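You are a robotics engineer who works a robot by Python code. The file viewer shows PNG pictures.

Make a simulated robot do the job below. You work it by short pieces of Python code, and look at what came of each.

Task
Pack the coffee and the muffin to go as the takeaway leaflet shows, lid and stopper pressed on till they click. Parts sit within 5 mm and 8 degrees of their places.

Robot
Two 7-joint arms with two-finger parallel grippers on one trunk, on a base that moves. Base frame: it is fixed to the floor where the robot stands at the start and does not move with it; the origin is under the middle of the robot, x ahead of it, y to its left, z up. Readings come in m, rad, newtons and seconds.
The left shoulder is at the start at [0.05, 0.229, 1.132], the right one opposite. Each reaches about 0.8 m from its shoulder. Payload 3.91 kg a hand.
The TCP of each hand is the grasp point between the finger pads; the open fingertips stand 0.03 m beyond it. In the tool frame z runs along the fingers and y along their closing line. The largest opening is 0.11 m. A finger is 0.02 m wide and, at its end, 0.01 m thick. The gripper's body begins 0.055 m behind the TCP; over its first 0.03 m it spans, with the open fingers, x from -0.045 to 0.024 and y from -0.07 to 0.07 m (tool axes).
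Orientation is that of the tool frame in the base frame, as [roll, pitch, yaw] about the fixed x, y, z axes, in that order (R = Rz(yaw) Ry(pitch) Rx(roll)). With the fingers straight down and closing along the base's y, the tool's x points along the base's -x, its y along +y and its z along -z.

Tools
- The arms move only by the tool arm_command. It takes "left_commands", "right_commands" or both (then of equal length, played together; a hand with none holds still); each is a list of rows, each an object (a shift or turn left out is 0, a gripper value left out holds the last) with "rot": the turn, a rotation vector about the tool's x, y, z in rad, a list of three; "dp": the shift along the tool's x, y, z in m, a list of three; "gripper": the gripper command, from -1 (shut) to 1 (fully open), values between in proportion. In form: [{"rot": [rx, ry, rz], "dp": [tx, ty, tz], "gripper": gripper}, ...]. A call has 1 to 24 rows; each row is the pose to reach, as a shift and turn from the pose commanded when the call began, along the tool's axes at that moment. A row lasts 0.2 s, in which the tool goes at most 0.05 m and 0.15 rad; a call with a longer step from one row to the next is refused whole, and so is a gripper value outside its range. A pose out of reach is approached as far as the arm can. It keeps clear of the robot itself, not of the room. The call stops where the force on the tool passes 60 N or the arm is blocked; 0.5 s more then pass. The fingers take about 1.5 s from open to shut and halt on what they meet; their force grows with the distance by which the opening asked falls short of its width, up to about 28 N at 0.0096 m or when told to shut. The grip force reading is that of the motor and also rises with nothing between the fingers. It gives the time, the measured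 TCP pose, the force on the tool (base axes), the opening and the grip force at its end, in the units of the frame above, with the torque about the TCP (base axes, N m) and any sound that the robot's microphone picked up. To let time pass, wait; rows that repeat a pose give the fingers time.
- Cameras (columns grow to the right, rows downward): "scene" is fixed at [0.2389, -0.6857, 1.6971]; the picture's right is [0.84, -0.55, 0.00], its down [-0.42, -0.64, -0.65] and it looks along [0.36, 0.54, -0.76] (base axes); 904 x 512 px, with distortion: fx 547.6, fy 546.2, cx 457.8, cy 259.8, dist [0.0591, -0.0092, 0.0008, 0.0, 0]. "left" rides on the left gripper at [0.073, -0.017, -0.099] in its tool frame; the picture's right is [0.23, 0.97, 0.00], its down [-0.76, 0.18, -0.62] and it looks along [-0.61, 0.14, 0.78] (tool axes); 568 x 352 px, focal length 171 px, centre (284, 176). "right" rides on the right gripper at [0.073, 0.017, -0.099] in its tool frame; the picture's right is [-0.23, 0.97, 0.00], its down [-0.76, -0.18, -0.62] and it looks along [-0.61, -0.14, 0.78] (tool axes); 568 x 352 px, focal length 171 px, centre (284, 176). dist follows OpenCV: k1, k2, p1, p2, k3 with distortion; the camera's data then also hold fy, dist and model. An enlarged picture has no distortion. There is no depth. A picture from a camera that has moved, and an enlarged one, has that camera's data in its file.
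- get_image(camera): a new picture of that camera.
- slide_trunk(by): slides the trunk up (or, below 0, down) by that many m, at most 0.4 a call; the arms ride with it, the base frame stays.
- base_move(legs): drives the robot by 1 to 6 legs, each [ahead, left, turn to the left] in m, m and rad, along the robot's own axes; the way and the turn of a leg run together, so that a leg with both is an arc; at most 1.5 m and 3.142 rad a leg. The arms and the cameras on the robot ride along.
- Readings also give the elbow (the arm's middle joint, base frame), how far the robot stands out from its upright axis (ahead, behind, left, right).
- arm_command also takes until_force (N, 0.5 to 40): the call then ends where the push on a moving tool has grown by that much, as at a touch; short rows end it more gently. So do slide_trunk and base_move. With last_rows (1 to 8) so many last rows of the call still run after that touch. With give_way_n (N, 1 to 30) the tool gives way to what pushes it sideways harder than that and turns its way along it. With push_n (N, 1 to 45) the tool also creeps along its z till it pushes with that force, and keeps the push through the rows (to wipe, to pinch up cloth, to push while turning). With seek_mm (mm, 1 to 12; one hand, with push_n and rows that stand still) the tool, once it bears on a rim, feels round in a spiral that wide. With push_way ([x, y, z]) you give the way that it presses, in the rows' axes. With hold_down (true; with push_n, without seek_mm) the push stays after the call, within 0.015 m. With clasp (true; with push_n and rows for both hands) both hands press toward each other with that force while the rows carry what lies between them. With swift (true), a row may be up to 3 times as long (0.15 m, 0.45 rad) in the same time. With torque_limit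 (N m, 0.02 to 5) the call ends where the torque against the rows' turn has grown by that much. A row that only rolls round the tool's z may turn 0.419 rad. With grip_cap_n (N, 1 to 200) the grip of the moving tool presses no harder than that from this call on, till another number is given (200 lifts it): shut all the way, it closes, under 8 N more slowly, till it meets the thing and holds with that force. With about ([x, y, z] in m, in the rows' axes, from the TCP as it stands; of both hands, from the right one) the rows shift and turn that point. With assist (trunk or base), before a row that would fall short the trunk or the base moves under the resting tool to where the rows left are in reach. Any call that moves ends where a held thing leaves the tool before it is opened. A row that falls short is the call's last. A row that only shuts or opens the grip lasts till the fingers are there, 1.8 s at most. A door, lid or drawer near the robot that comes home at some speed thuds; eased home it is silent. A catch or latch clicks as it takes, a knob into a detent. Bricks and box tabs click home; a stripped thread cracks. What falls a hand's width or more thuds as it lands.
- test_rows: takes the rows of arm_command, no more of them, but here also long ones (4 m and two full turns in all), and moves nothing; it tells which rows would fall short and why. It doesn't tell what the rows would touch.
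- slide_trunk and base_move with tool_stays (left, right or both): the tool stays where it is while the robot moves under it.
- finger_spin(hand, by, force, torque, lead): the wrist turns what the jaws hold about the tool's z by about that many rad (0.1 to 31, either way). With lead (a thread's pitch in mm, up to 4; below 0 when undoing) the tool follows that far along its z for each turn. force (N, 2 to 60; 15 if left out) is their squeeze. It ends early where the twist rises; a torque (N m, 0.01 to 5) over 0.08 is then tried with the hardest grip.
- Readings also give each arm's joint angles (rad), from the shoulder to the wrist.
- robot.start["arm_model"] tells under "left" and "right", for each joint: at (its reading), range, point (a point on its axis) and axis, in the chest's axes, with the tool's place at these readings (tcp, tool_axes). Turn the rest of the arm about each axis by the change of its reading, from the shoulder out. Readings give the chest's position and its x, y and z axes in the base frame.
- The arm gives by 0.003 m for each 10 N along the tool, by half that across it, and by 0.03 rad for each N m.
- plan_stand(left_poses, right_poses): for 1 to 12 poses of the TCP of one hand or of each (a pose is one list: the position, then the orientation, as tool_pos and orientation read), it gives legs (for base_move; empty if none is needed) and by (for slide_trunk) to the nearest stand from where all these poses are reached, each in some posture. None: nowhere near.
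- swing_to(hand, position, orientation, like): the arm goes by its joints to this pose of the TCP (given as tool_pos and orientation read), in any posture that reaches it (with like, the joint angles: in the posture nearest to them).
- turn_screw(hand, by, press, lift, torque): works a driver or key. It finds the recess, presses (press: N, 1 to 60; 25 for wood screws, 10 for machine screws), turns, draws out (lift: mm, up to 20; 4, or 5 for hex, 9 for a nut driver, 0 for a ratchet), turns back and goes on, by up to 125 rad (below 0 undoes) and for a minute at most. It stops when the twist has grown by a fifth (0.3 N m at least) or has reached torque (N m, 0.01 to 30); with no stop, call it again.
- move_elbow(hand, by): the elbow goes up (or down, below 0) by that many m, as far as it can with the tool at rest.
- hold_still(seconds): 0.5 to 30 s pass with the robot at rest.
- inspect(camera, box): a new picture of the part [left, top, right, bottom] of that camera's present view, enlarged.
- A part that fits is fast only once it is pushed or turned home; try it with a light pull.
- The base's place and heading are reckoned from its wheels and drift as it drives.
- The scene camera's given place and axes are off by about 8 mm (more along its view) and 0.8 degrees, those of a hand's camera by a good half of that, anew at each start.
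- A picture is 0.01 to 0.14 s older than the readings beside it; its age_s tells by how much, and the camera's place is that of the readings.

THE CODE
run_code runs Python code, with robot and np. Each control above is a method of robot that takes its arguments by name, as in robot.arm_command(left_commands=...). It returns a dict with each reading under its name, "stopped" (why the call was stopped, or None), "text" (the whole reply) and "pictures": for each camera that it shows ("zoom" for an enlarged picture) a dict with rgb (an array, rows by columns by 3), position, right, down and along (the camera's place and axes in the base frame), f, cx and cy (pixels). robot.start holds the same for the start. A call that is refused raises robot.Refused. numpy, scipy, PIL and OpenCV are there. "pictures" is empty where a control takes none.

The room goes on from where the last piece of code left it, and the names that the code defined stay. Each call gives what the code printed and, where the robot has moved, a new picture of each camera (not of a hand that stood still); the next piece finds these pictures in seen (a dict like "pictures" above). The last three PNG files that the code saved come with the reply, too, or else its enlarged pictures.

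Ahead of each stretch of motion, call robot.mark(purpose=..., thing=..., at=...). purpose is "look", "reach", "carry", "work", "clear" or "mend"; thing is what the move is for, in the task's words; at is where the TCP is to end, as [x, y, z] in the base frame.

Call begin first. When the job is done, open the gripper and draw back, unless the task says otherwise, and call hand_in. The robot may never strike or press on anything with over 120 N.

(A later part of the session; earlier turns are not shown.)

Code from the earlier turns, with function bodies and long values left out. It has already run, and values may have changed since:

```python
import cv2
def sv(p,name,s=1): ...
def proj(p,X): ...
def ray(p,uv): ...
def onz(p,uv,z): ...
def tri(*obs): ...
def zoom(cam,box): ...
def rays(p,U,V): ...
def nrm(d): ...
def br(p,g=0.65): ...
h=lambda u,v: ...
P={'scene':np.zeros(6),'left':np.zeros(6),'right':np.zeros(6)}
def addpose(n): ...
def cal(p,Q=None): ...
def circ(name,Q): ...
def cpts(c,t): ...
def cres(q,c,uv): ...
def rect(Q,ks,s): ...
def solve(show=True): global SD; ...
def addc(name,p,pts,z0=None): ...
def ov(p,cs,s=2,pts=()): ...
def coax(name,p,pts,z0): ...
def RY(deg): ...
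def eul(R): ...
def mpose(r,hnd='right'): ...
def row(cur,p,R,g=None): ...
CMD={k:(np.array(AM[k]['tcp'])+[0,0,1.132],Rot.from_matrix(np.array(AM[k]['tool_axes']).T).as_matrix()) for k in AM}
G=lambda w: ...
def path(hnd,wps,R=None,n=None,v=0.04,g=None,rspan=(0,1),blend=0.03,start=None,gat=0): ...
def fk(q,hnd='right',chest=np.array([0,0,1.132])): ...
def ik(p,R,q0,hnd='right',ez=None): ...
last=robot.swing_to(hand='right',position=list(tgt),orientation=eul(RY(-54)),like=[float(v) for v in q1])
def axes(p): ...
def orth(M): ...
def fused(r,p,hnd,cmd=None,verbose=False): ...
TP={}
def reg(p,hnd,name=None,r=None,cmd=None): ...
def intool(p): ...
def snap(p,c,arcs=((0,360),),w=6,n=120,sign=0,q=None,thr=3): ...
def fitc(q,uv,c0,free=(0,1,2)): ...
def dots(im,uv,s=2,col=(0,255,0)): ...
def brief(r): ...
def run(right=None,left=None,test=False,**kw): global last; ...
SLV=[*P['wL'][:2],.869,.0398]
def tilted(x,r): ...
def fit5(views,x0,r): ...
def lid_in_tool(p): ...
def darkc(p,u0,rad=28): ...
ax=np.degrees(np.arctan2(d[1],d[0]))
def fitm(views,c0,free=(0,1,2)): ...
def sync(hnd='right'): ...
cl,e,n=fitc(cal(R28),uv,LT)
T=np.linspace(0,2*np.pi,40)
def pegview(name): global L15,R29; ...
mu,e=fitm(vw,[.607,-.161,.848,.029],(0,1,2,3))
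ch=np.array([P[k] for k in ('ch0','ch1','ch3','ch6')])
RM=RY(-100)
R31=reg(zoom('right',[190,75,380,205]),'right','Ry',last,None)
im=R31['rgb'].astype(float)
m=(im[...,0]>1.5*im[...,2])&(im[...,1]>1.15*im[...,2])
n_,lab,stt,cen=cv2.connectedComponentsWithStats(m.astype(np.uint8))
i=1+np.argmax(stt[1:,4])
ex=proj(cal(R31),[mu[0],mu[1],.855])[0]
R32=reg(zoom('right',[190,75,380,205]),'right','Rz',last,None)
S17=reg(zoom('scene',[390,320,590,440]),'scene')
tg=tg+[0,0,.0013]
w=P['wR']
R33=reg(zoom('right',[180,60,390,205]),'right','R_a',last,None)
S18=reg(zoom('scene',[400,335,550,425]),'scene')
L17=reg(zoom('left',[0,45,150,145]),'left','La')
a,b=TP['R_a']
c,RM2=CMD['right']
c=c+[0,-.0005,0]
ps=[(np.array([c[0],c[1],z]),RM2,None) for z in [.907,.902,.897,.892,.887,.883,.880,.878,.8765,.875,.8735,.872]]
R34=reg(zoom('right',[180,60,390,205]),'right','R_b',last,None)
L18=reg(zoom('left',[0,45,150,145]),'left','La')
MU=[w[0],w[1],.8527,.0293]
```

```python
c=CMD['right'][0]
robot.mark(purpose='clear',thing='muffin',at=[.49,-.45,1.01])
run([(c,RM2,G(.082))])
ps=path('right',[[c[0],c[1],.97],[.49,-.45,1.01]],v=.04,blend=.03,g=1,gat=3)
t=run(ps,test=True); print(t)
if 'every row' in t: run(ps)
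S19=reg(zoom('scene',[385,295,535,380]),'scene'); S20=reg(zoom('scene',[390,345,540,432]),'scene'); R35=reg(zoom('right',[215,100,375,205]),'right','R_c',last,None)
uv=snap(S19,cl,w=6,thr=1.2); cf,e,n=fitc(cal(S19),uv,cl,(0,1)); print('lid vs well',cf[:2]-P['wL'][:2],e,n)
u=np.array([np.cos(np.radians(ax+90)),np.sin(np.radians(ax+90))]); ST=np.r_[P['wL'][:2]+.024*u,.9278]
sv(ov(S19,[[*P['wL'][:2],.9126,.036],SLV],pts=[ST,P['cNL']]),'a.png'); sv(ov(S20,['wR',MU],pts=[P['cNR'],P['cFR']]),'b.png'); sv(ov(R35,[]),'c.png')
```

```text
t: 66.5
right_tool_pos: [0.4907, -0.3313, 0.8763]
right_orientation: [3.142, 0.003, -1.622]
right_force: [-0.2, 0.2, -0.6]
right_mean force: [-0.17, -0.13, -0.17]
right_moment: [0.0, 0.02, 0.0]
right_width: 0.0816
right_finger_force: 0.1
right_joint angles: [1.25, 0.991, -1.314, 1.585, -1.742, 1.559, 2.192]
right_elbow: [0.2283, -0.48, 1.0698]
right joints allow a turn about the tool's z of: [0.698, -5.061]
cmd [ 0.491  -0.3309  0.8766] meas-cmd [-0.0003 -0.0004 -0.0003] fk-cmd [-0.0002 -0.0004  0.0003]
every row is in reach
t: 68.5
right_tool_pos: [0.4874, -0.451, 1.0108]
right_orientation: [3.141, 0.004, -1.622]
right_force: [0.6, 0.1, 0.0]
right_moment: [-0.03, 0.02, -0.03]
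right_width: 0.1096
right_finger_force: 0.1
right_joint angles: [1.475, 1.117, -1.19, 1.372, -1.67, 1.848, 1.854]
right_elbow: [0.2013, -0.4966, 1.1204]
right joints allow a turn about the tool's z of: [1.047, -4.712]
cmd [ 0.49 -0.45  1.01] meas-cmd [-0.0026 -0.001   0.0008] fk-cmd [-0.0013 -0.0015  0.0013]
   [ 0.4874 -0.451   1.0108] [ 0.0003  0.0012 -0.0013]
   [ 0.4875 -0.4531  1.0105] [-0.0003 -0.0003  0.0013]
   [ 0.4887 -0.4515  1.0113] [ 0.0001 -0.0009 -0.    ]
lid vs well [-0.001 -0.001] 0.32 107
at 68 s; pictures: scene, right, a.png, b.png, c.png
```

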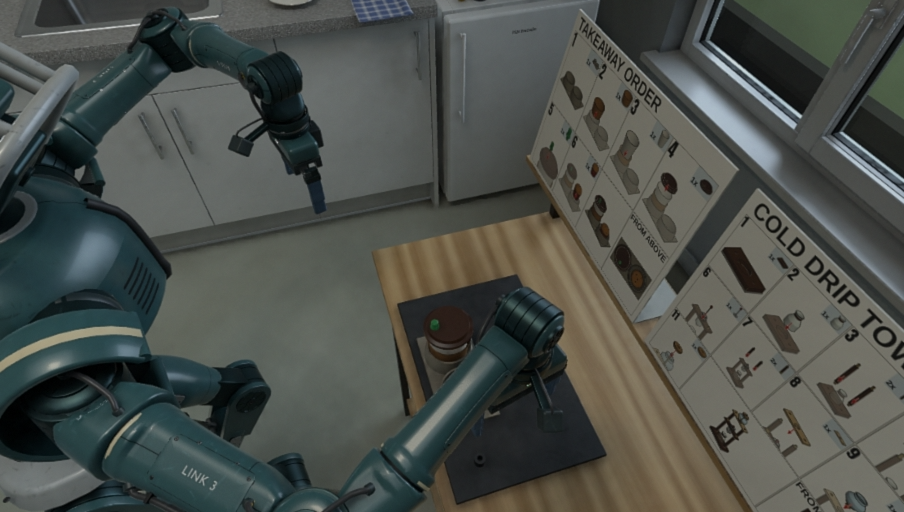

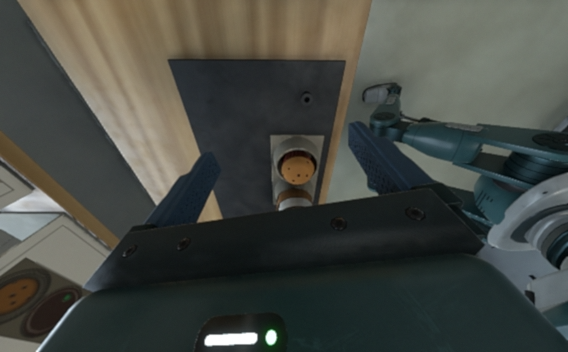

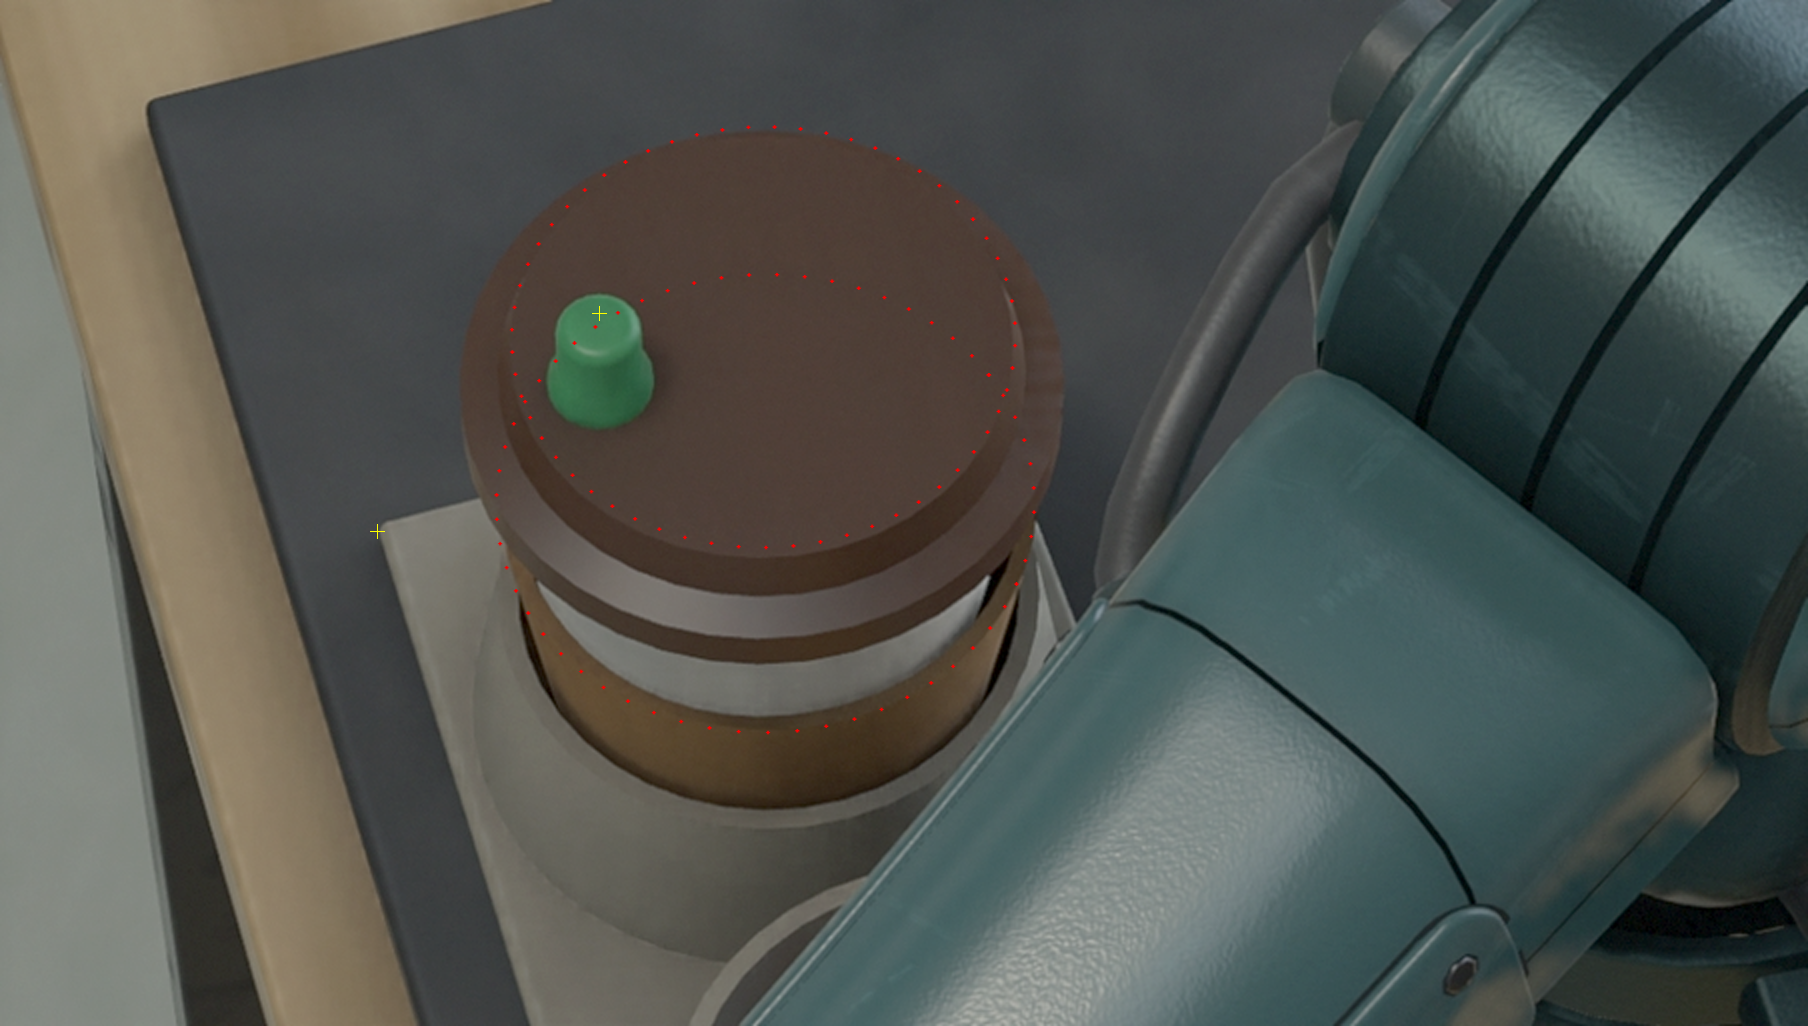

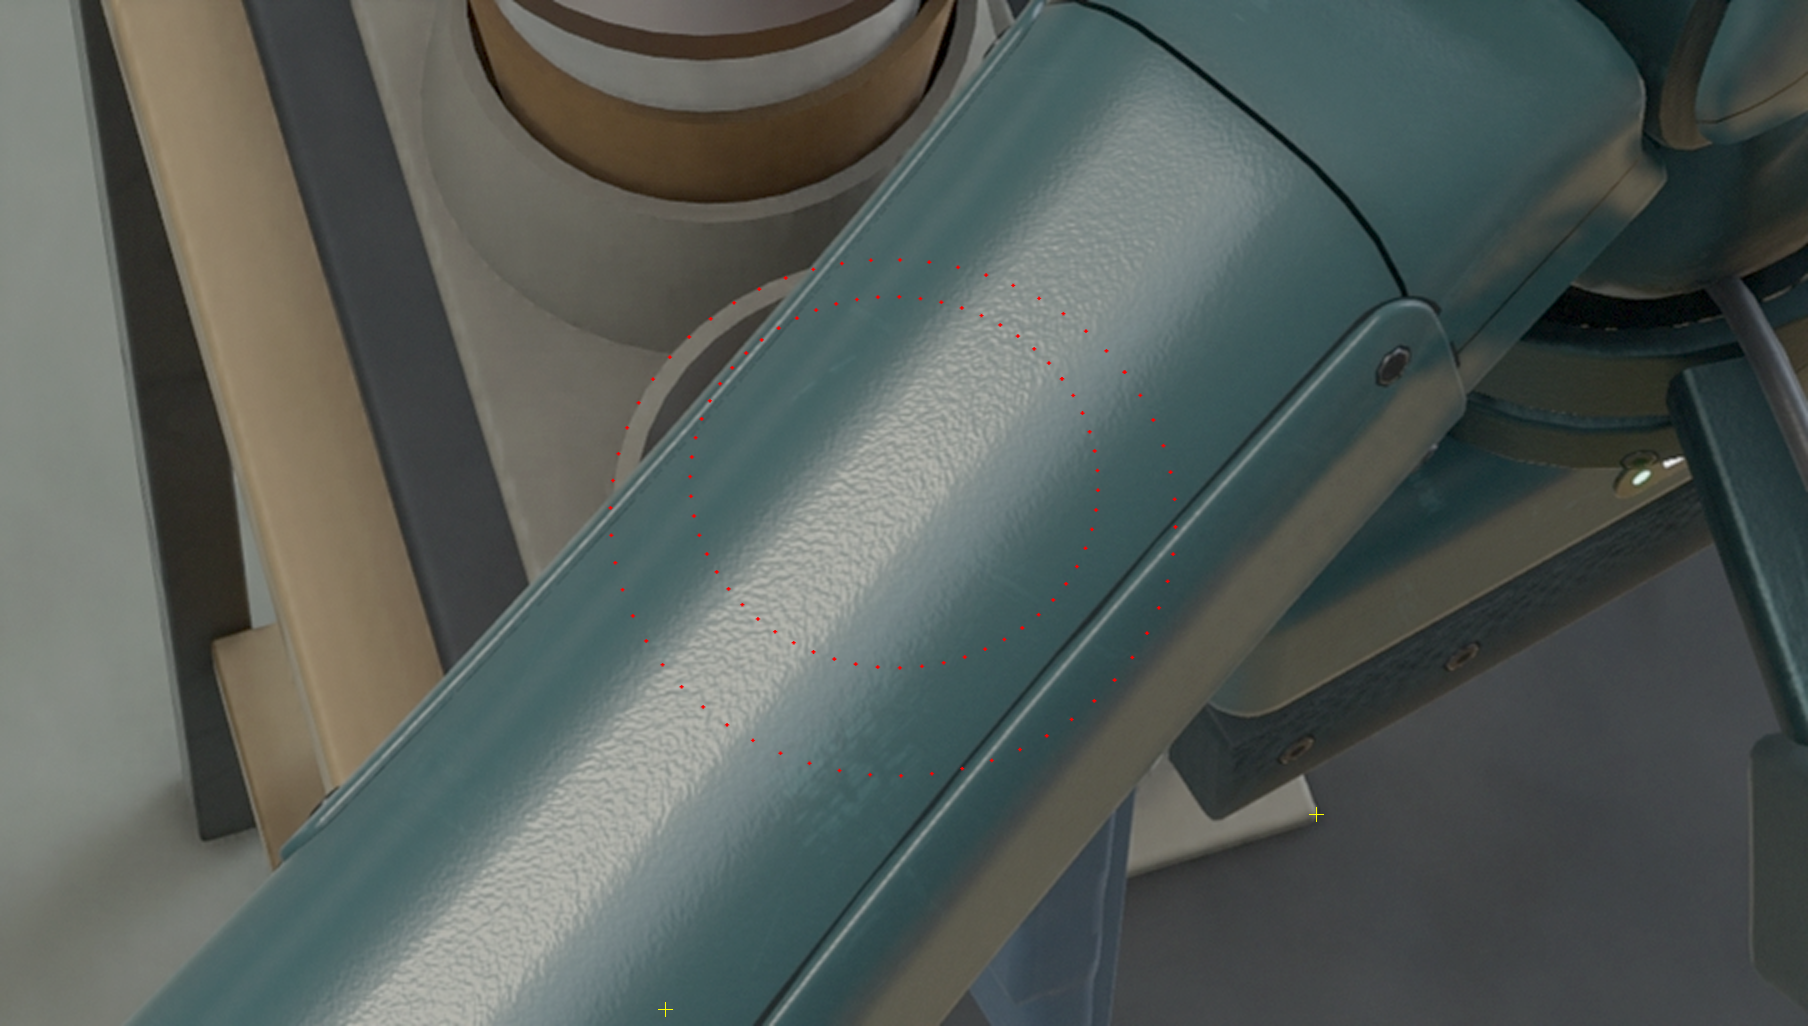

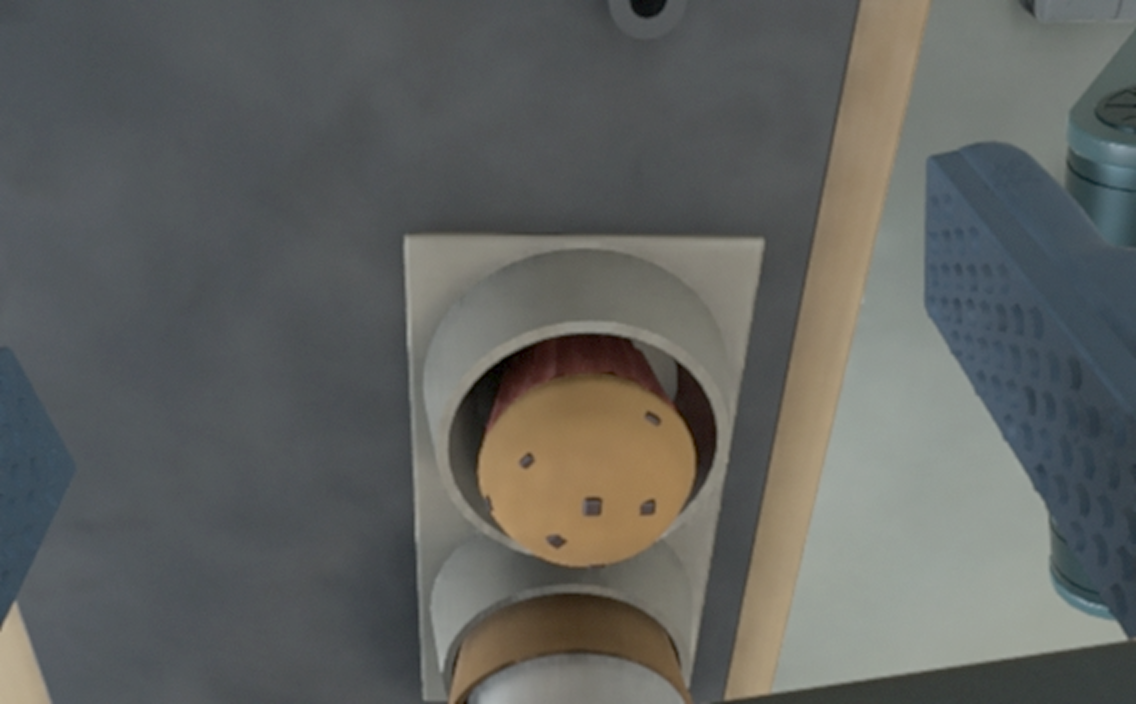

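```python
q=cal(R35)
wf,e1,_=fitc(q,np.array([(446,445),(585,335),(718,435),(490,369)])/2,[*P['wR'][:3],.0379],(0,1))
mf,e2,_=fitc(q,np.array([(478,465),(588,375),(696,462)])/2,MU,(0,1)); print('muffin vs well',mf[:2]-wf[:2],e1,e2)
L19=reg(zoom('left',[0,30,190,150]),'left','La'); sv(ov(L19,[]),'a.png')
```

```text
muffin vs well [-0.0011 -0.0023] 0.22 0.48
at 68 s; pictures: a.png
```

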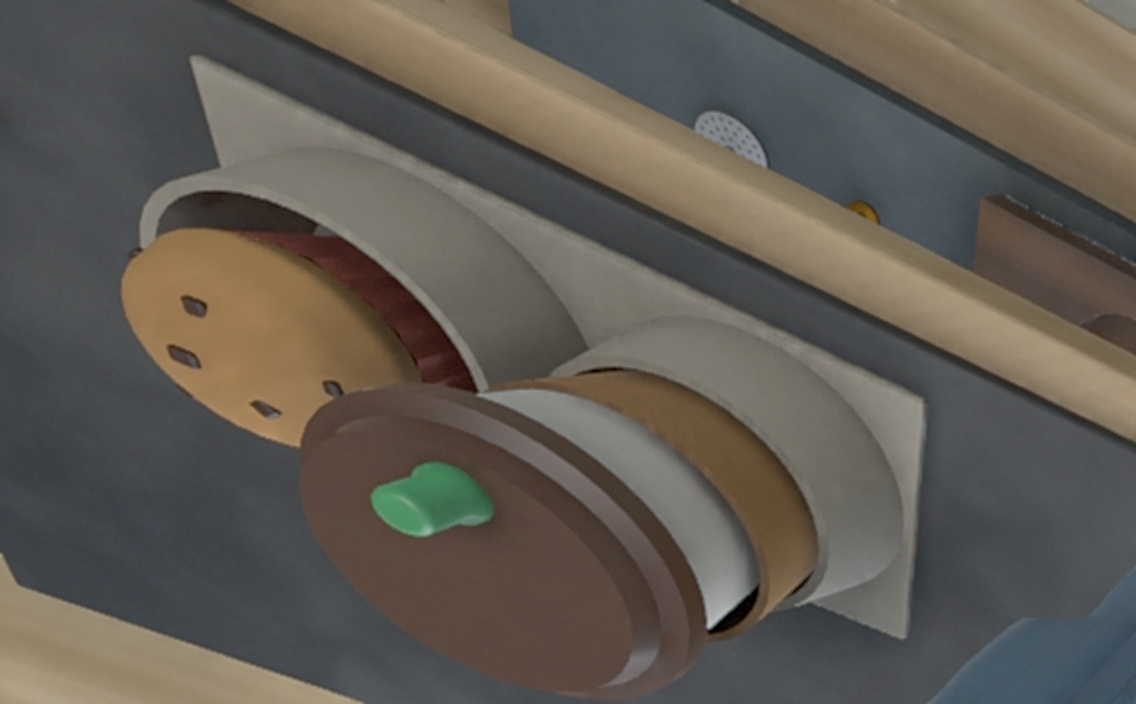

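Request:
hand_in()

```text
Handed in.
```

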